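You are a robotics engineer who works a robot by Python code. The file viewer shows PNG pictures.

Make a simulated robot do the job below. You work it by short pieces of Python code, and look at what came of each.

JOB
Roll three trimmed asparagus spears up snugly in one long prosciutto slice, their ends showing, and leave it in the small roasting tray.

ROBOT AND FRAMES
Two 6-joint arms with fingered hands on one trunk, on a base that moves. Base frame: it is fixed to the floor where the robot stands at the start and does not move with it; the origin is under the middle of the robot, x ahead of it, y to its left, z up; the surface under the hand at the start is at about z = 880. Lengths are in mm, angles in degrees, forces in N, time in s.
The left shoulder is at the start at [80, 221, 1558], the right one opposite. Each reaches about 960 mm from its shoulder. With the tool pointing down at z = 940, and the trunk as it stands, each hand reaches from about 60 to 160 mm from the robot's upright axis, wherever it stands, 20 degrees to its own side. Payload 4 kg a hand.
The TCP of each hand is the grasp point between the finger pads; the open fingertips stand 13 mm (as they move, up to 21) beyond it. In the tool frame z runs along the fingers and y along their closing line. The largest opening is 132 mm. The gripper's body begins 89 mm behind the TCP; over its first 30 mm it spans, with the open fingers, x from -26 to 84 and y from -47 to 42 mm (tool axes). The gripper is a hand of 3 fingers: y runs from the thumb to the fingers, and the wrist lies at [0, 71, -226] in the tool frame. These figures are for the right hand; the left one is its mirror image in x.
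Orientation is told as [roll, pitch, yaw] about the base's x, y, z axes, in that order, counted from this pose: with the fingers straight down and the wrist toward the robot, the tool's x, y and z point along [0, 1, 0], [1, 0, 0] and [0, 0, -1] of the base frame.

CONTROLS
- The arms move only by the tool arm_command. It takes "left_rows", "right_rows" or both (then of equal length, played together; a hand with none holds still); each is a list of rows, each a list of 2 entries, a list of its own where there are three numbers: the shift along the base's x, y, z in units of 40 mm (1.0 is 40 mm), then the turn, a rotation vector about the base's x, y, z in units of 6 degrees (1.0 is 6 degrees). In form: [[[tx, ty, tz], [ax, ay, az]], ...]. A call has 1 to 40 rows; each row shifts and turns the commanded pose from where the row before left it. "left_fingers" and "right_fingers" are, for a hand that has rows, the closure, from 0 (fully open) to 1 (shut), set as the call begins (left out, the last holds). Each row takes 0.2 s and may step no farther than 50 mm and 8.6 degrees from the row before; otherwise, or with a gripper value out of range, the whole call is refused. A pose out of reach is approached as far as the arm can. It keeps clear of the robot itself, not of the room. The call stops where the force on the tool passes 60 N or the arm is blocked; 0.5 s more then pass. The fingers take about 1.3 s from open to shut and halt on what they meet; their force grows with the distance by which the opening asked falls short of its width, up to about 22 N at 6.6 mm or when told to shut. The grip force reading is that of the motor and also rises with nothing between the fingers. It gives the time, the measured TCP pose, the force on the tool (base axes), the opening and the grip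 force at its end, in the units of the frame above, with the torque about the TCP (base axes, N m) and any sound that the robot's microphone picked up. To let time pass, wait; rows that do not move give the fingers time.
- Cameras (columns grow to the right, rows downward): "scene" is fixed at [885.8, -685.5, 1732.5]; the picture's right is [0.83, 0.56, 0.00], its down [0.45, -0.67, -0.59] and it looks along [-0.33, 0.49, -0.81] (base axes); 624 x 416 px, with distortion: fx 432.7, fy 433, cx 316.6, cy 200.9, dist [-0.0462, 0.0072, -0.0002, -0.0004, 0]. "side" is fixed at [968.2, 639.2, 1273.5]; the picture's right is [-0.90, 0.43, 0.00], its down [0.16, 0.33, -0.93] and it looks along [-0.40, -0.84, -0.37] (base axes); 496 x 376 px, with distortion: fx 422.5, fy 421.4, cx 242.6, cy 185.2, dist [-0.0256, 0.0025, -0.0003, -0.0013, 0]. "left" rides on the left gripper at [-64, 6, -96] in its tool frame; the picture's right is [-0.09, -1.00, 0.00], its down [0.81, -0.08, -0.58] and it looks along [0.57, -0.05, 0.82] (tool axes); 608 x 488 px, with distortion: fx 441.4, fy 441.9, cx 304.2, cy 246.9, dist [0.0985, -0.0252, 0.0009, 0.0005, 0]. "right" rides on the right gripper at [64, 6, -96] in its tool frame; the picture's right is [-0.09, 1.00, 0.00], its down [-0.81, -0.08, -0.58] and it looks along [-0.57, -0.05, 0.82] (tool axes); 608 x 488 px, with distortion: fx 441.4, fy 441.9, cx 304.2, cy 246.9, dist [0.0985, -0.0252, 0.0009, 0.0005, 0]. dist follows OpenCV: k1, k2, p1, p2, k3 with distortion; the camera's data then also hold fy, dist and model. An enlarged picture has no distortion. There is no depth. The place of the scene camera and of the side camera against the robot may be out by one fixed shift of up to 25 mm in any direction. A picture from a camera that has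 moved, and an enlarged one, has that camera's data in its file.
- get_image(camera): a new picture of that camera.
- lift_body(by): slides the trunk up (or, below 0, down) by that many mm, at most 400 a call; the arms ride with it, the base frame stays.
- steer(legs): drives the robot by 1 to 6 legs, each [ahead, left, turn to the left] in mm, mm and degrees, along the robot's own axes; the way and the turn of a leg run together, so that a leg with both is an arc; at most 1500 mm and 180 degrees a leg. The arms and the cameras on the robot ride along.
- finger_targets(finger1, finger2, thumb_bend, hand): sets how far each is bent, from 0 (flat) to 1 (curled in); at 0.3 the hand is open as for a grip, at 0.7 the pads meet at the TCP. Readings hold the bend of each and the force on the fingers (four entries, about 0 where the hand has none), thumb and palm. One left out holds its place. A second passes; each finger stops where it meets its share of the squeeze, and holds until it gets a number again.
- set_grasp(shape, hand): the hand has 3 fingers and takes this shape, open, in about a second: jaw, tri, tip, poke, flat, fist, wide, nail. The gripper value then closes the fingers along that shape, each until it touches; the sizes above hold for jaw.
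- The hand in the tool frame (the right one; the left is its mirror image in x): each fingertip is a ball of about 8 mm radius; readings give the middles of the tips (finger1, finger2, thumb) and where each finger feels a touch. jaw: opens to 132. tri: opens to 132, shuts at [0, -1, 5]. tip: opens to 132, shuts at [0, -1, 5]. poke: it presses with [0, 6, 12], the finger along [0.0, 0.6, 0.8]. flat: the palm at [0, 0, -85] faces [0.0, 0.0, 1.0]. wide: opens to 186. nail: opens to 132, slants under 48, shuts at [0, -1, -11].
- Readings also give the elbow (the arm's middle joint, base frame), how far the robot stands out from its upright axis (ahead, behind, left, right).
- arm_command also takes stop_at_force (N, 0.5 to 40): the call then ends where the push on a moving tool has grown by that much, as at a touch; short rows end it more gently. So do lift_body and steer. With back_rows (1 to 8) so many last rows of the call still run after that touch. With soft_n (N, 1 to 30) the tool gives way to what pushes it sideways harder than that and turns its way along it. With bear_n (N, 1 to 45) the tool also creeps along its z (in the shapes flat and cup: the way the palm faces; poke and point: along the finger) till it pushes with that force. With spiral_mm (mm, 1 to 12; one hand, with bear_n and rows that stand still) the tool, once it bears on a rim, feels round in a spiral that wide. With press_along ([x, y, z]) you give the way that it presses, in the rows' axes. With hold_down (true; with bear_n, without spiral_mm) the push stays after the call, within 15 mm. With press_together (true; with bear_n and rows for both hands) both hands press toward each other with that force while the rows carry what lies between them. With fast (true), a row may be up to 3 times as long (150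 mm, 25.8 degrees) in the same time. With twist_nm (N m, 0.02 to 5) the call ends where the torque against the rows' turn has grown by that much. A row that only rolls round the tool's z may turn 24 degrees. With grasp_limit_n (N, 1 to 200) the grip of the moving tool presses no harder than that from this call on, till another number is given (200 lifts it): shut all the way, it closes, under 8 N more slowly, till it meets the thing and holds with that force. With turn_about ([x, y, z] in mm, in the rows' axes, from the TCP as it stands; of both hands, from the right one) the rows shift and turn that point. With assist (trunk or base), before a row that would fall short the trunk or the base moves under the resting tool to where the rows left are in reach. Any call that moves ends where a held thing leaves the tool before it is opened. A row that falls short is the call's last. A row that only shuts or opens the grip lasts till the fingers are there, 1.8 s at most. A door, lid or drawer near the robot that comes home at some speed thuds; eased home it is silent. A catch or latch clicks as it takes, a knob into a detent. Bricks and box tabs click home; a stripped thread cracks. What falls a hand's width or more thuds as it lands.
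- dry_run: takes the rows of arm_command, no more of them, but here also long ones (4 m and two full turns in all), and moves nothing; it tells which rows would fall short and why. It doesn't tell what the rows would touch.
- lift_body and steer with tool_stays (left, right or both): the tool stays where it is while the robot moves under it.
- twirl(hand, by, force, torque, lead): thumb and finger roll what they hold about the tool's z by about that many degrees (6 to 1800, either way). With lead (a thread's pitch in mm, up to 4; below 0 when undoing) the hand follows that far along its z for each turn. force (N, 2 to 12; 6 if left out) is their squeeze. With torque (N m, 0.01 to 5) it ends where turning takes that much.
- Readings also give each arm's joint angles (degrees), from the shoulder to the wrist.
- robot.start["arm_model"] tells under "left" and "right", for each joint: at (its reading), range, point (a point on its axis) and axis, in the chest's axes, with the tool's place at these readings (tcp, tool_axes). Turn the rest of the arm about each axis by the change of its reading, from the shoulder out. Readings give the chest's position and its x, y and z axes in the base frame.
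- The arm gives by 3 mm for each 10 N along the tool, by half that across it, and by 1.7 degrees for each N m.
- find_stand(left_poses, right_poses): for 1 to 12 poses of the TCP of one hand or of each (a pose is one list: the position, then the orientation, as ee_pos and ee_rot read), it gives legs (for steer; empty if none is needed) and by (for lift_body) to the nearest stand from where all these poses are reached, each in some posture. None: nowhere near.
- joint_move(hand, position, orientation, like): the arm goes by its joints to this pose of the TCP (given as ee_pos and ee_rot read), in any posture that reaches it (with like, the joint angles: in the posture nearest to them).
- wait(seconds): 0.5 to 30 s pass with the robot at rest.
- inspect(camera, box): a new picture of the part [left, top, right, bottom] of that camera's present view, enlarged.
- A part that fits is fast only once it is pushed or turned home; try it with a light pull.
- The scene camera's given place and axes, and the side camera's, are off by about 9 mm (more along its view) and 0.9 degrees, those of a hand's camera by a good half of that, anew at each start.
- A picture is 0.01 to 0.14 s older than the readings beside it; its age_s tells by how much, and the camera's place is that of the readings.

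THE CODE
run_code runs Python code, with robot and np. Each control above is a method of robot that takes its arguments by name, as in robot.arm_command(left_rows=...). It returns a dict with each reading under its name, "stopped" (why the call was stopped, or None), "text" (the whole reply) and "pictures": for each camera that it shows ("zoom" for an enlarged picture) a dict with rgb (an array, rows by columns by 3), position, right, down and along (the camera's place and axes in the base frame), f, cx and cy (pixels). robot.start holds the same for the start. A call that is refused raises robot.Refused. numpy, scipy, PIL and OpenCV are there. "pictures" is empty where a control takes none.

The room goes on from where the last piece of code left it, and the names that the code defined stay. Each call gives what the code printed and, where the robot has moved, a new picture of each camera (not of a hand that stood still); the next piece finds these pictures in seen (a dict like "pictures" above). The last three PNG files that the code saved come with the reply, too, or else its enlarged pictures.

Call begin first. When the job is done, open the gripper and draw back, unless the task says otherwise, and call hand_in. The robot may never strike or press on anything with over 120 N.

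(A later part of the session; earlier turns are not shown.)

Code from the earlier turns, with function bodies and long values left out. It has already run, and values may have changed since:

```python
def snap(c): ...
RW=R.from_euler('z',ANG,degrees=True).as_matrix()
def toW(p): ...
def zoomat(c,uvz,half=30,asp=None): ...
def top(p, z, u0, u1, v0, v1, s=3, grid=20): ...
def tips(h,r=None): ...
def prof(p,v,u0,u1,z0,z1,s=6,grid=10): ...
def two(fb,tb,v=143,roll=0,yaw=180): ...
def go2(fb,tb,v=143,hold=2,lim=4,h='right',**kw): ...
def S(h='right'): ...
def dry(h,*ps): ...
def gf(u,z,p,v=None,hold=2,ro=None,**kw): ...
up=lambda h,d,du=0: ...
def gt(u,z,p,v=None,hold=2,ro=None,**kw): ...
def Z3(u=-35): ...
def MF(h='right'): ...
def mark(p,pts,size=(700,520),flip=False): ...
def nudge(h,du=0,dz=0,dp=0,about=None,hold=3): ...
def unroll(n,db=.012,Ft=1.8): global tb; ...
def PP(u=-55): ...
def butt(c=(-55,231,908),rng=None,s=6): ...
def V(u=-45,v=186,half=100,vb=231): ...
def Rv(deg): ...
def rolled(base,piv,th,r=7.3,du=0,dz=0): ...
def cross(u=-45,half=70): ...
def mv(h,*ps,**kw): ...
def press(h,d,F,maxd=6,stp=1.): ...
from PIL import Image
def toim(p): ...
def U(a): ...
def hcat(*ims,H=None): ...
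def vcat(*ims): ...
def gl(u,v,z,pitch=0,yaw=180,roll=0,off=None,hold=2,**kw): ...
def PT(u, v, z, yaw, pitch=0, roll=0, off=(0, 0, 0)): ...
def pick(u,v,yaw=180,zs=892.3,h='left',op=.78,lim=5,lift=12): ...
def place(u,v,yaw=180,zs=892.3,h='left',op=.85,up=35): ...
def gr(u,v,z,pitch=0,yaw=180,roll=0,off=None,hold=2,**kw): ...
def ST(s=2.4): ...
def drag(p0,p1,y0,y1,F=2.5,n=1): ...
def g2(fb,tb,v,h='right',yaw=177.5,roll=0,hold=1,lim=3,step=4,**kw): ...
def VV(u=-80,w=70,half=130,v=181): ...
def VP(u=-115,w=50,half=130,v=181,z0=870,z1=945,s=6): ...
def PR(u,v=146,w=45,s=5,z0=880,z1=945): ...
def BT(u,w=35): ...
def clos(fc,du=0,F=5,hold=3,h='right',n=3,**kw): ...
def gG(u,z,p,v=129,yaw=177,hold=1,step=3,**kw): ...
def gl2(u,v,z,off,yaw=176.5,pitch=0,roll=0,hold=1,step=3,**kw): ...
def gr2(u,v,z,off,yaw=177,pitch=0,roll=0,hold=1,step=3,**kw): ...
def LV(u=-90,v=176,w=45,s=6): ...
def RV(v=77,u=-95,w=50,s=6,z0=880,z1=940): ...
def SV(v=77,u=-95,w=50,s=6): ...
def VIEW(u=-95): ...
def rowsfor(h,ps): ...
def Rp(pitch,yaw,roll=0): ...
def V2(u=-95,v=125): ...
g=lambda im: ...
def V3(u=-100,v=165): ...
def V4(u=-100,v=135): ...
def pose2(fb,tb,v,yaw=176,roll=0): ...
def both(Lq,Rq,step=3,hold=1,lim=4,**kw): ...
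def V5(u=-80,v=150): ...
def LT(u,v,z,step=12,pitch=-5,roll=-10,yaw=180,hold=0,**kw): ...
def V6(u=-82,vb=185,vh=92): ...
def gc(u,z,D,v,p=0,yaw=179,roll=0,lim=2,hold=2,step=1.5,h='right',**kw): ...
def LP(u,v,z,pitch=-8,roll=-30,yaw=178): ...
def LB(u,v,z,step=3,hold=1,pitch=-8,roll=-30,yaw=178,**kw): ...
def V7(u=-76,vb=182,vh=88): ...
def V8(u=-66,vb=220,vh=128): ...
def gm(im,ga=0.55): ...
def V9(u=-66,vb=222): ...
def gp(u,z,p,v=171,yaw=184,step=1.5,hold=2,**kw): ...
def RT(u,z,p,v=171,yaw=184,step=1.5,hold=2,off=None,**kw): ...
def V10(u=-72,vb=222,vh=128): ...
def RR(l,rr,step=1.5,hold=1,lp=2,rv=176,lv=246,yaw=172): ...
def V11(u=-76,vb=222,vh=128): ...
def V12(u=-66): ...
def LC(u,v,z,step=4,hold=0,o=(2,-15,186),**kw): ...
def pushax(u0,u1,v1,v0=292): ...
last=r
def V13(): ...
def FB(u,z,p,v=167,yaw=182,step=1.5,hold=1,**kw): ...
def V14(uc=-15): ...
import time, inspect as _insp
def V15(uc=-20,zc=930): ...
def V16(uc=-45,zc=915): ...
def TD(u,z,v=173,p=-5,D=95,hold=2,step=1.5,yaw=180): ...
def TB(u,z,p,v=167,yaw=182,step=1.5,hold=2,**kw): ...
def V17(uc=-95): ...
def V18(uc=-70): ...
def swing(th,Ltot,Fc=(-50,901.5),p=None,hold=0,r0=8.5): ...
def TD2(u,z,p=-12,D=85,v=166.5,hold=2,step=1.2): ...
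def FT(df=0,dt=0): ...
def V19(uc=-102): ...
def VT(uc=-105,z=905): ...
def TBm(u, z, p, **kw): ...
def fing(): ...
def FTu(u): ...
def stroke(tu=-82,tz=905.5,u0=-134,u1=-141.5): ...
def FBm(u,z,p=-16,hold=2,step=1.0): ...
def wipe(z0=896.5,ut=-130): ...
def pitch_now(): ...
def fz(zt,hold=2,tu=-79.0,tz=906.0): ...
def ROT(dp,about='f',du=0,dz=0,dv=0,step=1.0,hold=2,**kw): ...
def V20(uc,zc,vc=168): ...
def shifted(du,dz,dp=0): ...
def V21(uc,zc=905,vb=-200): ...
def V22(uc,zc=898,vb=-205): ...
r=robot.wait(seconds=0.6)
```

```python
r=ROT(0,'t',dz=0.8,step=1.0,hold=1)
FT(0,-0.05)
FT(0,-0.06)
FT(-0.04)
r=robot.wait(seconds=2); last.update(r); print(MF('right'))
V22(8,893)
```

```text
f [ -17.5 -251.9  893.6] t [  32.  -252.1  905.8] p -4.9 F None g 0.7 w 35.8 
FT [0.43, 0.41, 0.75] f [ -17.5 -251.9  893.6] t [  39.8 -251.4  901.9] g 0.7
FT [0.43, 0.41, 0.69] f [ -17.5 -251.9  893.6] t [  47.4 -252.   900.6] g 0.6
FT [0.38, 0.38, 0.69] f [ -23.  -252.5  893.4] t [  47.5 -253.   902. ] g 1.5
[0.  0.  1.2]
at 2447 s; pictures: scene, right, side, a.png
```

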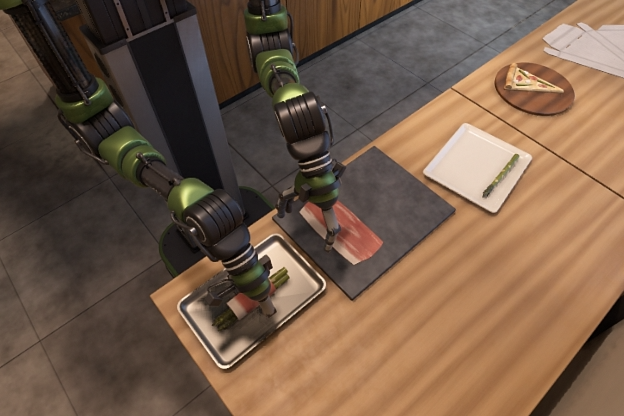

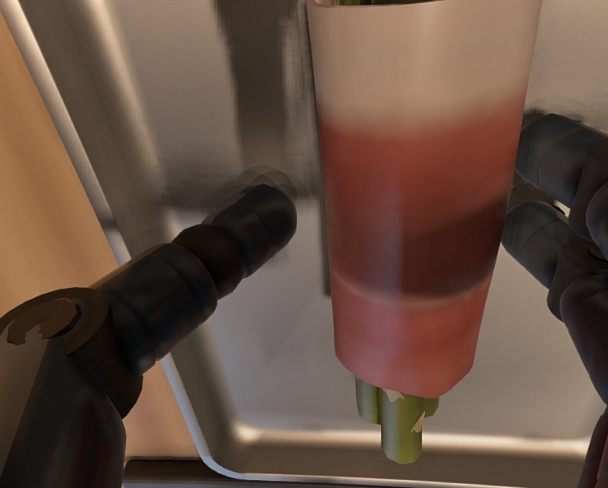

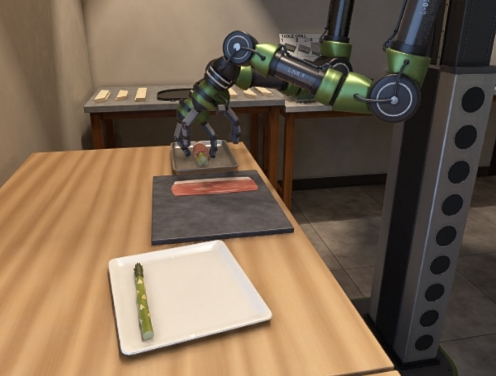

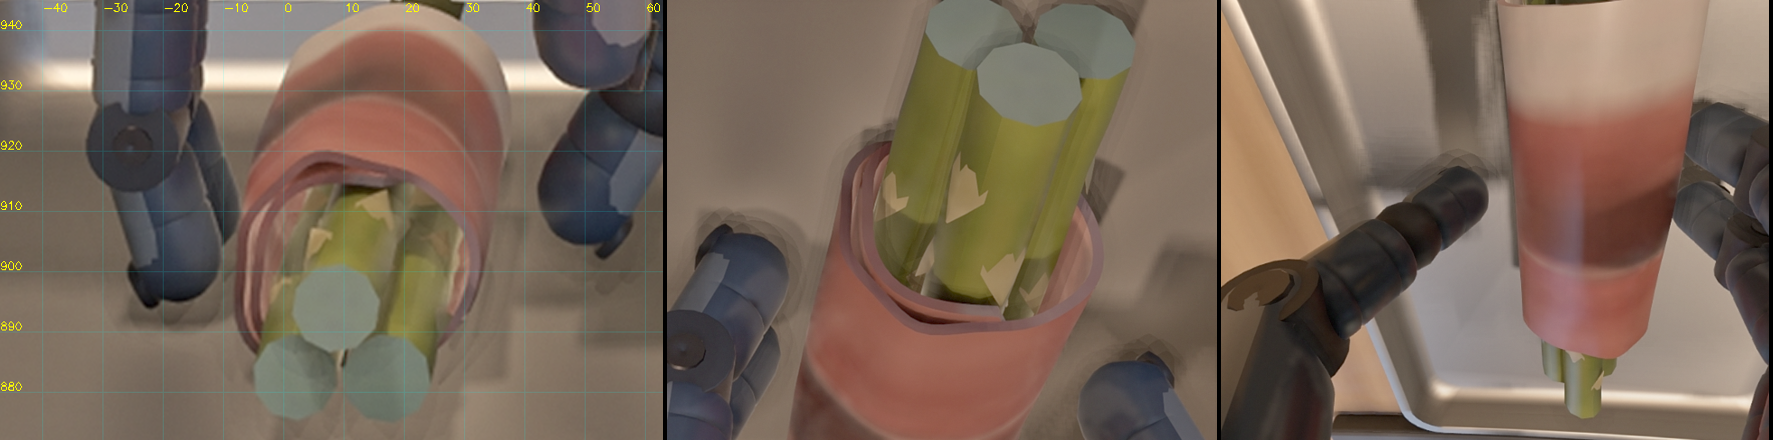

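```python
r=ROT(0,'m',dz=12,step=2,hold=0)
r=ROT(0,'m',dz=40,step=4,hold=0)
r=ROT(0,'m',dz=50,du=-70,dv=-20,step=8,hold=2)
pa=zoomat('scene',(10,-251,895),48)
hcat(top(pa,900,-50,70,-360,-140,s=3.4,grid=10),gm(pa['rgb'],.8),H=748).save('b.png')
V22(10,893)
Image.fromarray(gm(zoomat('scene',(10,-300,897),20)['rgb'],.7)).save('c.png')
```

```text
f [ -22.4 -252.   904.1] t [  47.3 -252.4  912.8] p -5.0 F None g 0.0 w 55.6 
f [ -22.1 -253.1  942.9] t [  47.6 -253.5  951.6] p -5.0 F None g 0.1 w 55.6 
f [ -93.3 -269.5  994.4] t [ -23.7 -270.5 1003.1] p -5.0 F [-0.2 -0.   0. ] g 0.2 w 55.6
at 2454 s; pictures: scene, right, side, b.png, a.png, c.png
```

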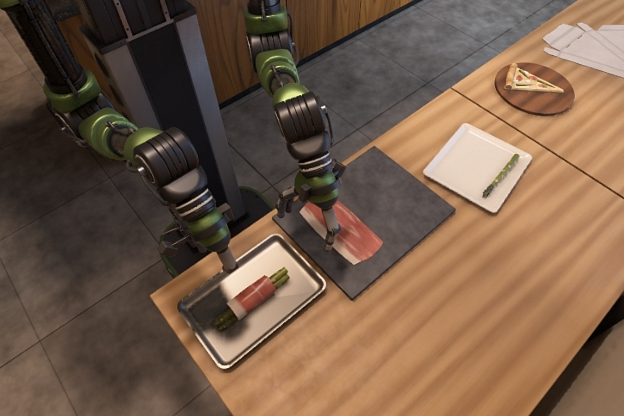

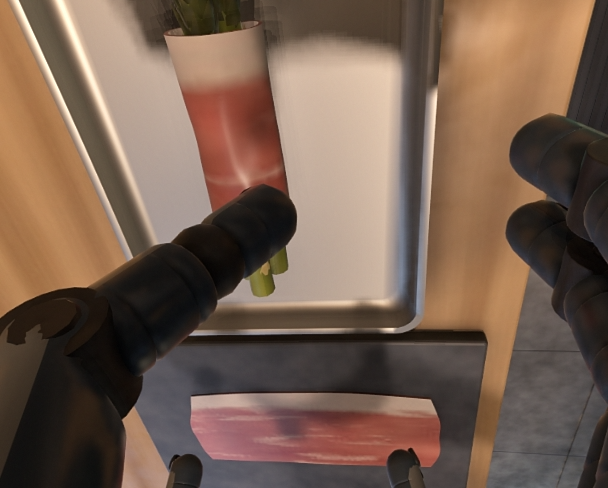

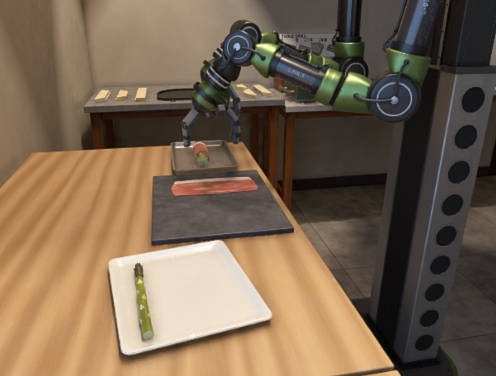

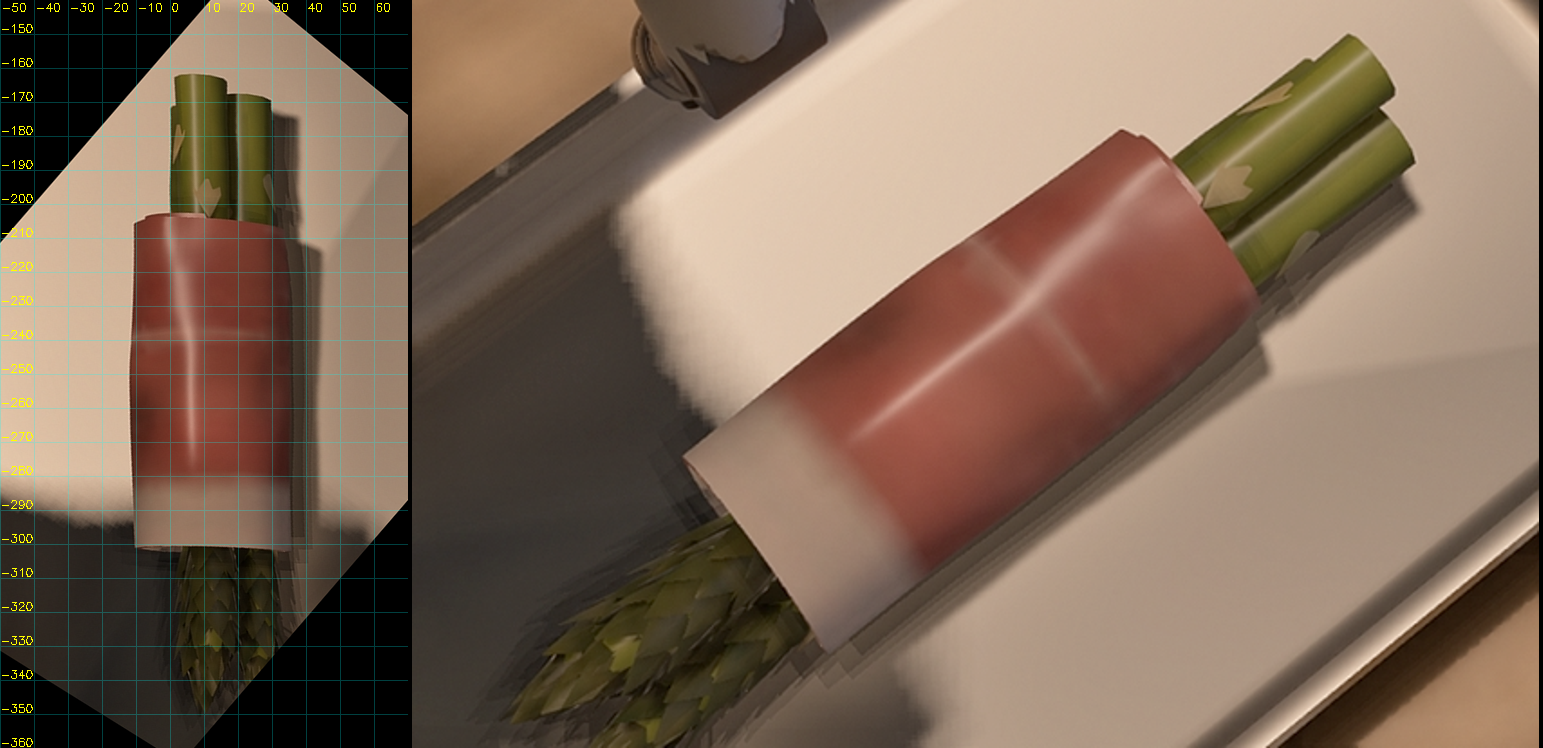

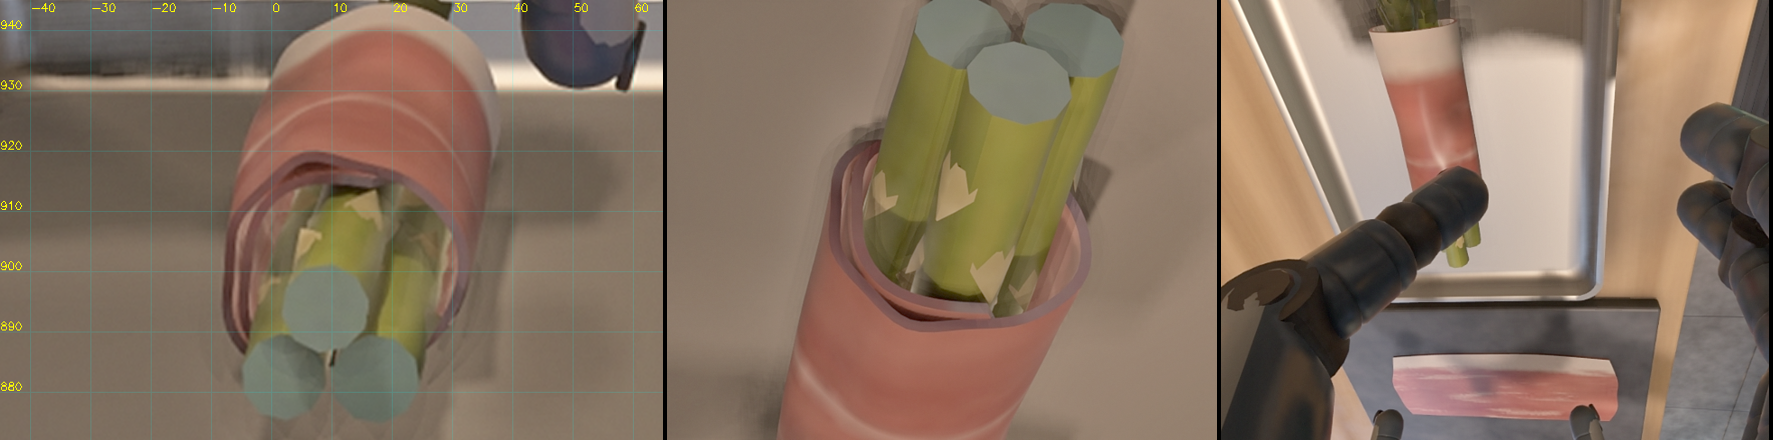

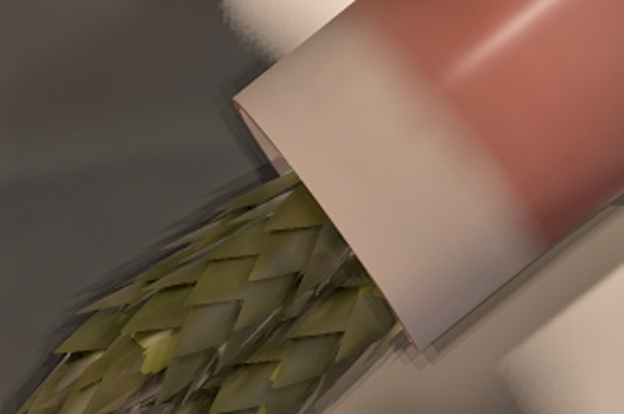

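```python
ps=[PT(-20,-380,1010,180,-5,10),PT(10,-430,965,180,-5,25)]
d=robot.dry_run(right_rows=rowsfor('right',ps));print(d['text'][:200])
if 'every row' in d['text']:
    r=mv('right',*ps,step=10,hold=2,fingers=0.0,grasp_limit_n=8,quiet=True)
    print(tips('right').round(0))
    a0=zoomat('right',(13,-300,900),75)['rgb']
    s0=prof(zoomat('side',(12,-205,901),22),-205,-25,50,872,935,s=7)
    r=robot.wait(seconds=25); last.update(r)
    a1=zoomat('right',(13,-300,900),75)['rgb']
    s1=prof(zoomat('side',(12,-205,901),22),-205,-25,50,872,935,s=7)
    hcat(gm(a0,.6),gm(a1,.6),H=488).save('b.png');hcat(s0,s1,H=441).save('a.png')
```

```text
right hand would fall short: row 1, 2 (row 1: joint 6 at its end (1 is at the shoulder); short by 115.0 mm and 11.0 degrees; another posture of the arm reaches the last pose; with assist the robot loo
at 2454 s; pictures: scene, side
```

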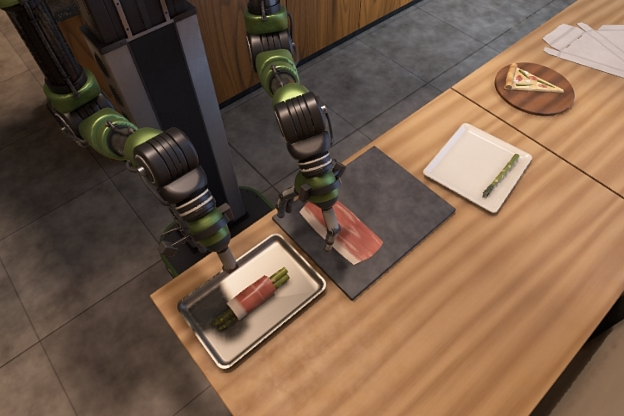

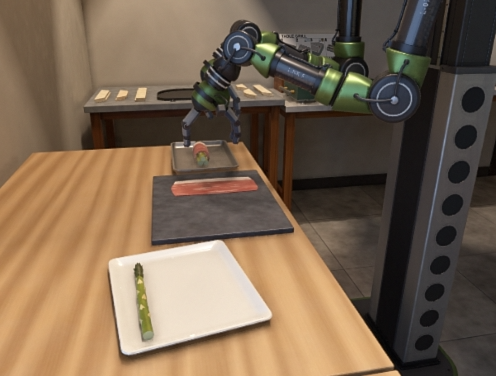

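```python
good=[]
for v_ in (-420,-390,-360):
  for z_ in (965,985):
    for (yaw,p,ro) in [(180,-20,0),(180,-30,0),(180,-25,15),(170,-25,10),(165,-30,10),(180,-40,15)]:
        ps=[PT(-40,-300,1000,yaw,p,ro*0.5),PT(0,v_,z_,yaw,p,ro)]
        d=robot.dry_run(right_rows=rowsfor('right',ps))
        if 'every row' in d['text']:
            p_,R_=ps[-1];cam=toW(p_+R_@np.array([64,6,-96]));al=(R_@np.array([-.57,-.05,.82]))@RW
            tg=np.array([13,-300,900])-cam;dist=np.linalg.norm(tg);off=np.degrees(np.arccos(al@tg/dist/np.linalg.norm(al)))
            good.append((round(np.degrees(np.arctan2(-tg[2],tg[1]))),round(off),v_,z_,yaw,p,ro,cam.round(0).tolist()))
for x in sorted(good)[:14]: print(x)
```

```text
(48, 13, -360, 965, 165, -30, 10, [-71.0, -421.0, 1033.0])
(52, 15, -360, 985, 165, -30, 10, [-71.0, -421.0, 1053.0])
at 2454 s; pictures: scene, side
```

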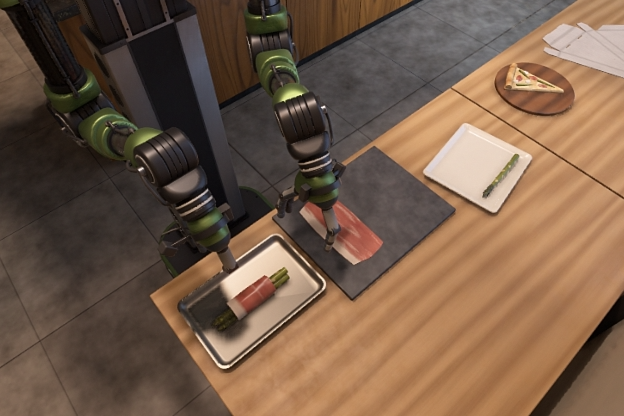

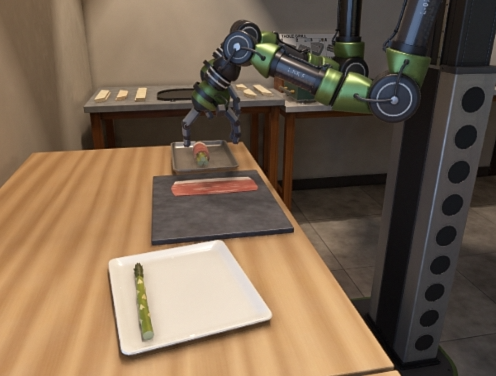

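```python
ps=[PT(-40,-300,1005,165,-30,5),PT(0,-360,985,165,-30,10)]
r=mv('right',*ps,step=10,hold=2,fingers=0.0,grasp_limit_n=8,quiet=True)
print(tips('right').round(0),r['stopped'],MF('right'))
a0=zoomat('right',(13,-295,900),110)['rgb']
s0=prof(zoomat('side',(12,-205,901),22),-205,-25,50,872,935,s=7)
r=robot.wait(seconds=25); last.update(r)
a1=zoomat('right',(13,-295,900),110)['rgb']
s1=prof(zoomat('side',(12,-205,901),22),-205,-25,50,872,935,s=7)
hcat(gm(a0,.6),gm(a1,.6),H=488).save('b.png');hcat(s0,s1,H=441).save('a.png')
```

```text
[[ -57. -351.  942.]
 [ -51. -329.  947.]
 [  67. -385. 1019.]] None [ 0.2  0.2 -0.3]
at 2483 s; pictures: scene, right, side, b.png, a.png
```

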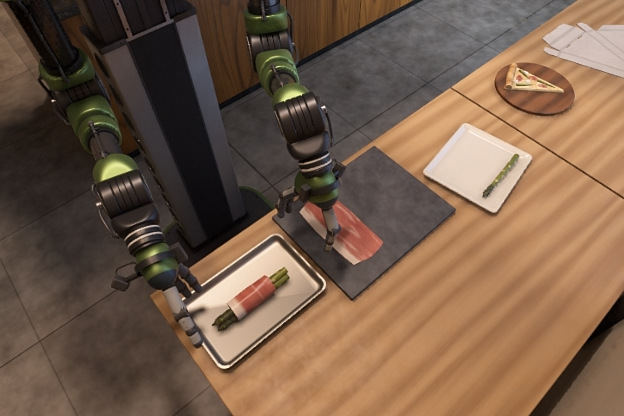

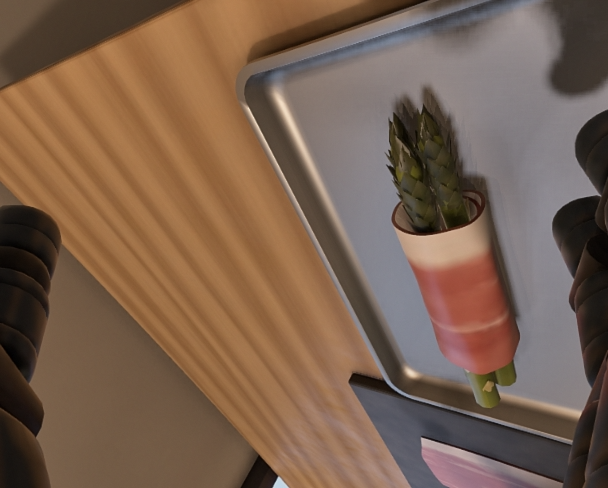

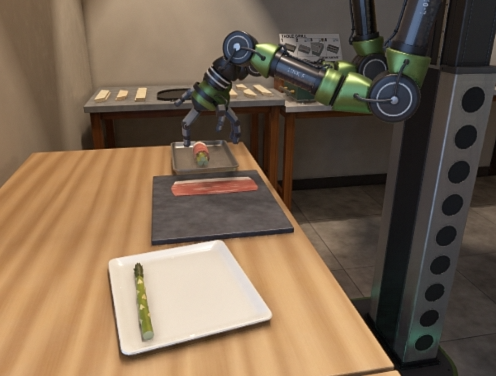

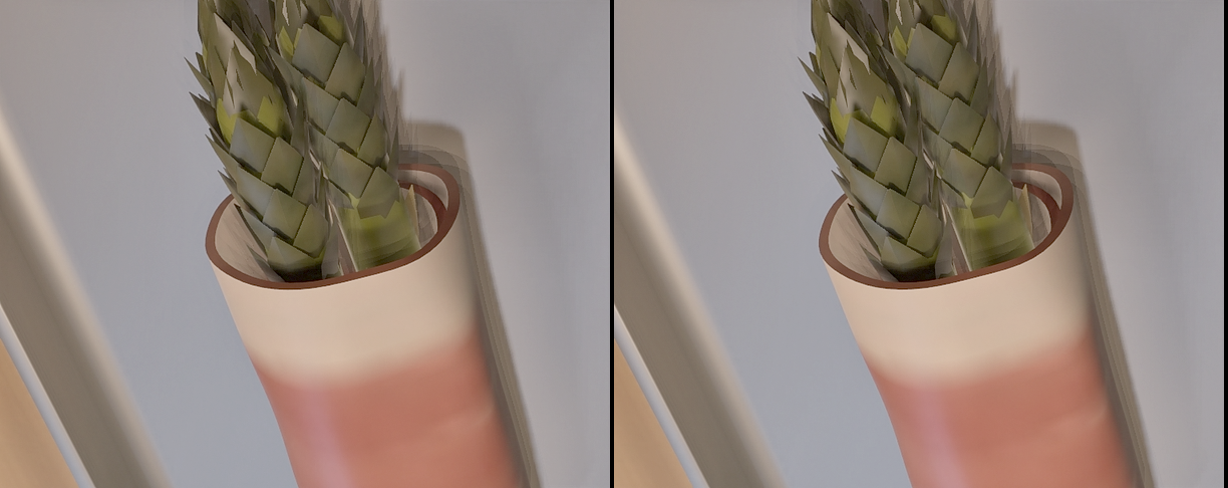

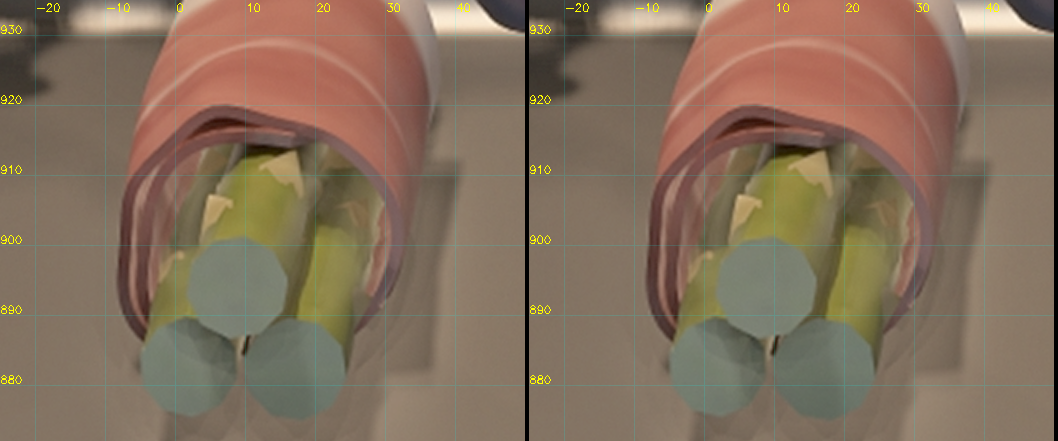

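```python
pr=[PT(-50,-310,1030,168,-25,5),PT(-130,-270,1070,175,-20,0)]
pl=[LP(0,-20,1030,2,-15,186),LP(-90,70,1070,2,-15,186)]
dr=robot.dry_run(right_rows=rowsfor('right',pr));dl=robot.dry_run(left_rows=rowsfor('left',pl))
print(dr['text'][:160]);print(dl['text'][:160])
if 'every row' in dl['text']: r=mv('left',*pl,step=12,hold=1,fingers=0.0,quiet=True)
if 'every row' in dr['text']: r=mv('right',*pr,step=12,hold=1,quiet=True)
print(tips('left').round(0),tips('right').round(0))
r=robot.wait(seconds=5); last.update(r)
pa=zoomat('scene',(5,-250,885),95)
pb=snap('scene')
hcat(top(pa,900,-120,130,-420,-90,s=2.4,grid=20),top(pb,892.3,-160,220,-130,520,s=1.22,grid=20),H=792).save('b.png')
s_=robot.start['pictures']['scene']['rgb']
hcat(np.array(s_).astype(np.uint8),pb['rgb'].astype(np.uint8),H=600).save('a.png')
print(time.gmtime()[3:5])
```

```text
every row is in reach
right fingertips at the last pose, as now bent (base frame): [[353.0, -441.0, 1040.0], [361.0, -418.0, 1040.0], [488.0, -478.0, 1092.0]]
every row is in reach
left fingertips at the last pose, as now bent (base frame): [[430.0, -105.0, 1070.0], [427.0, -128.0, 1076.0], [546.0, -136.0, 1070.0]]
[[-223.   64. 1069.]
 [-222.   41. 1076.]
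 [ -74.   67. 1069.]] [[-197. -279. 1038.]
 [-194. -256. 1038.]
 [ -57. -280. 1091.]]
(10, 25)
at 2496 s; pictures: scene, right, left, side, b.png, a.png
```

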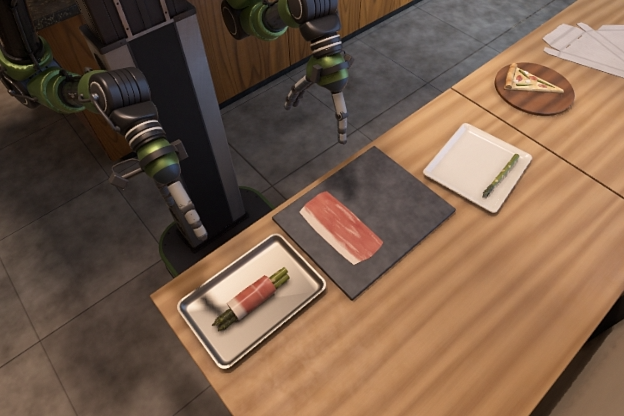

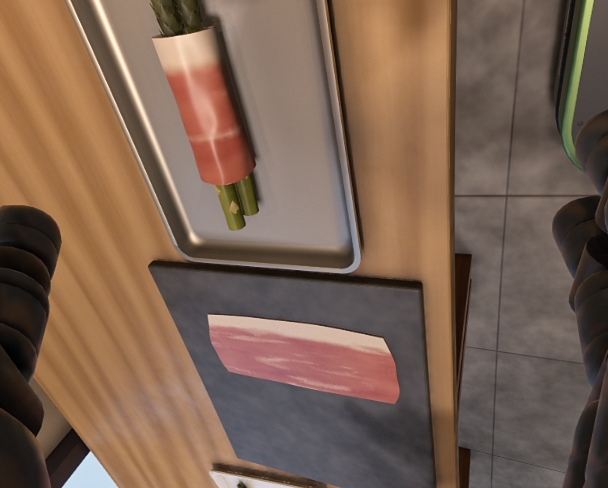

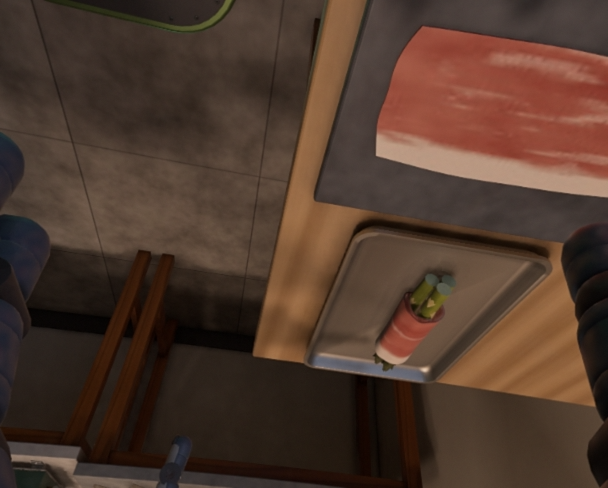

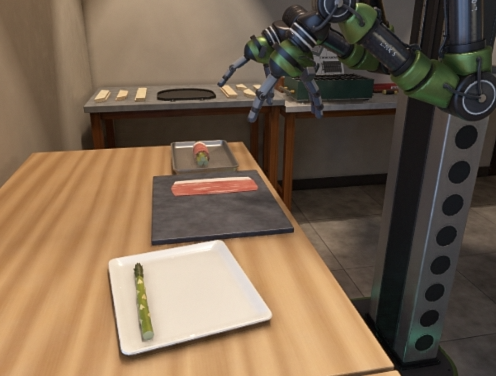

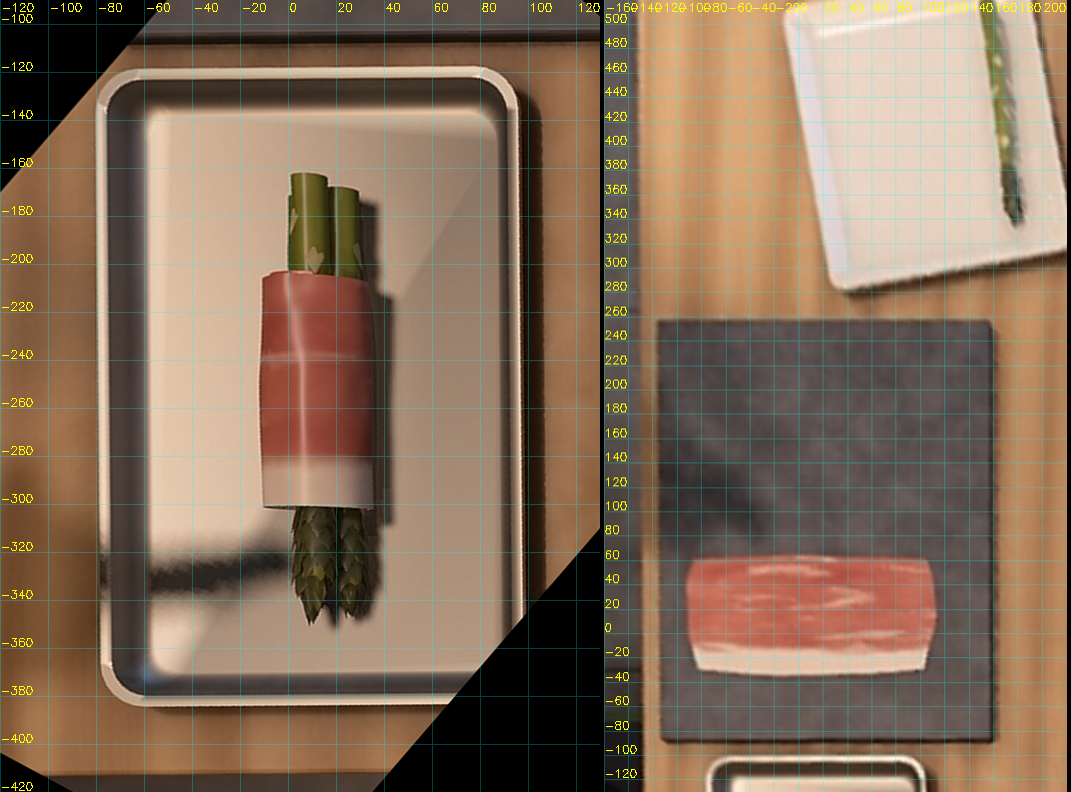

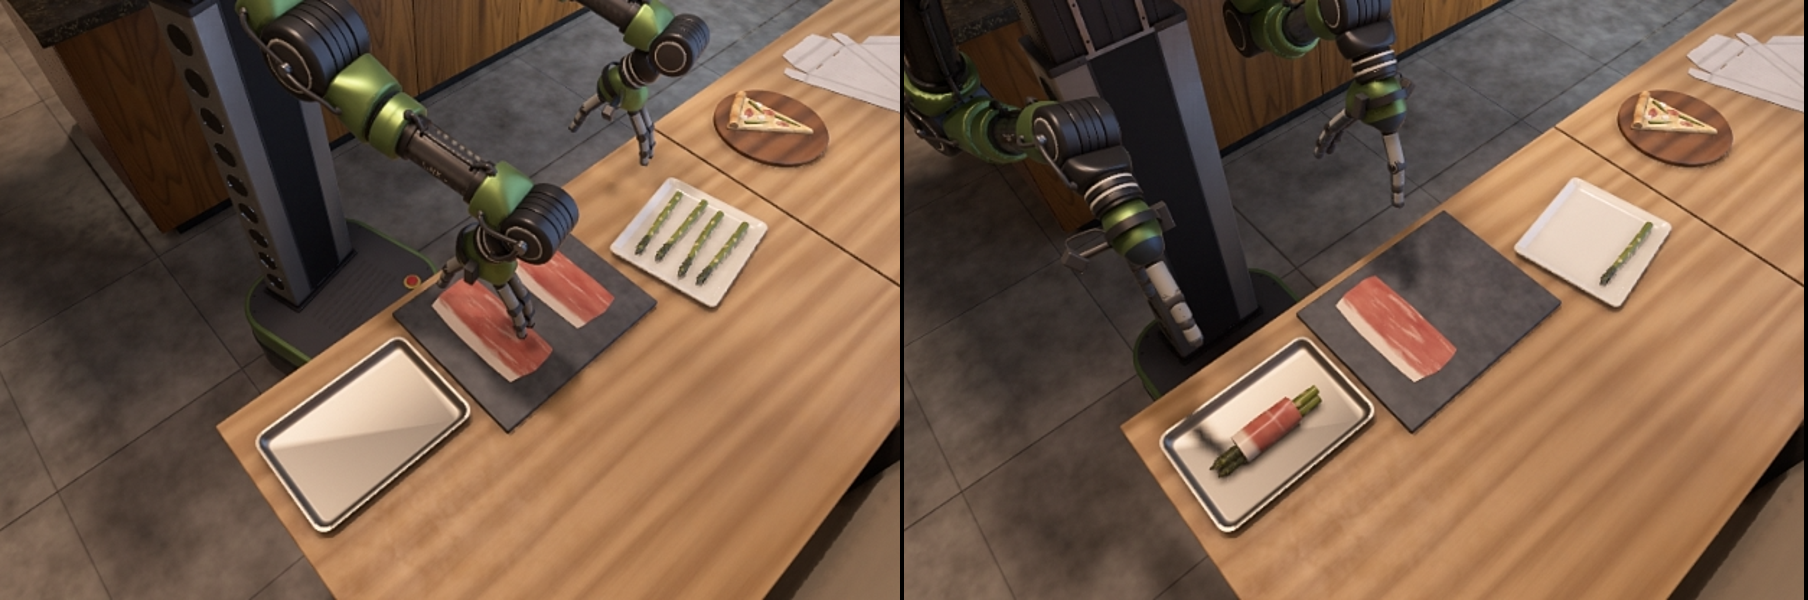

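Request:
hand_in()

```text
Handed in.
```

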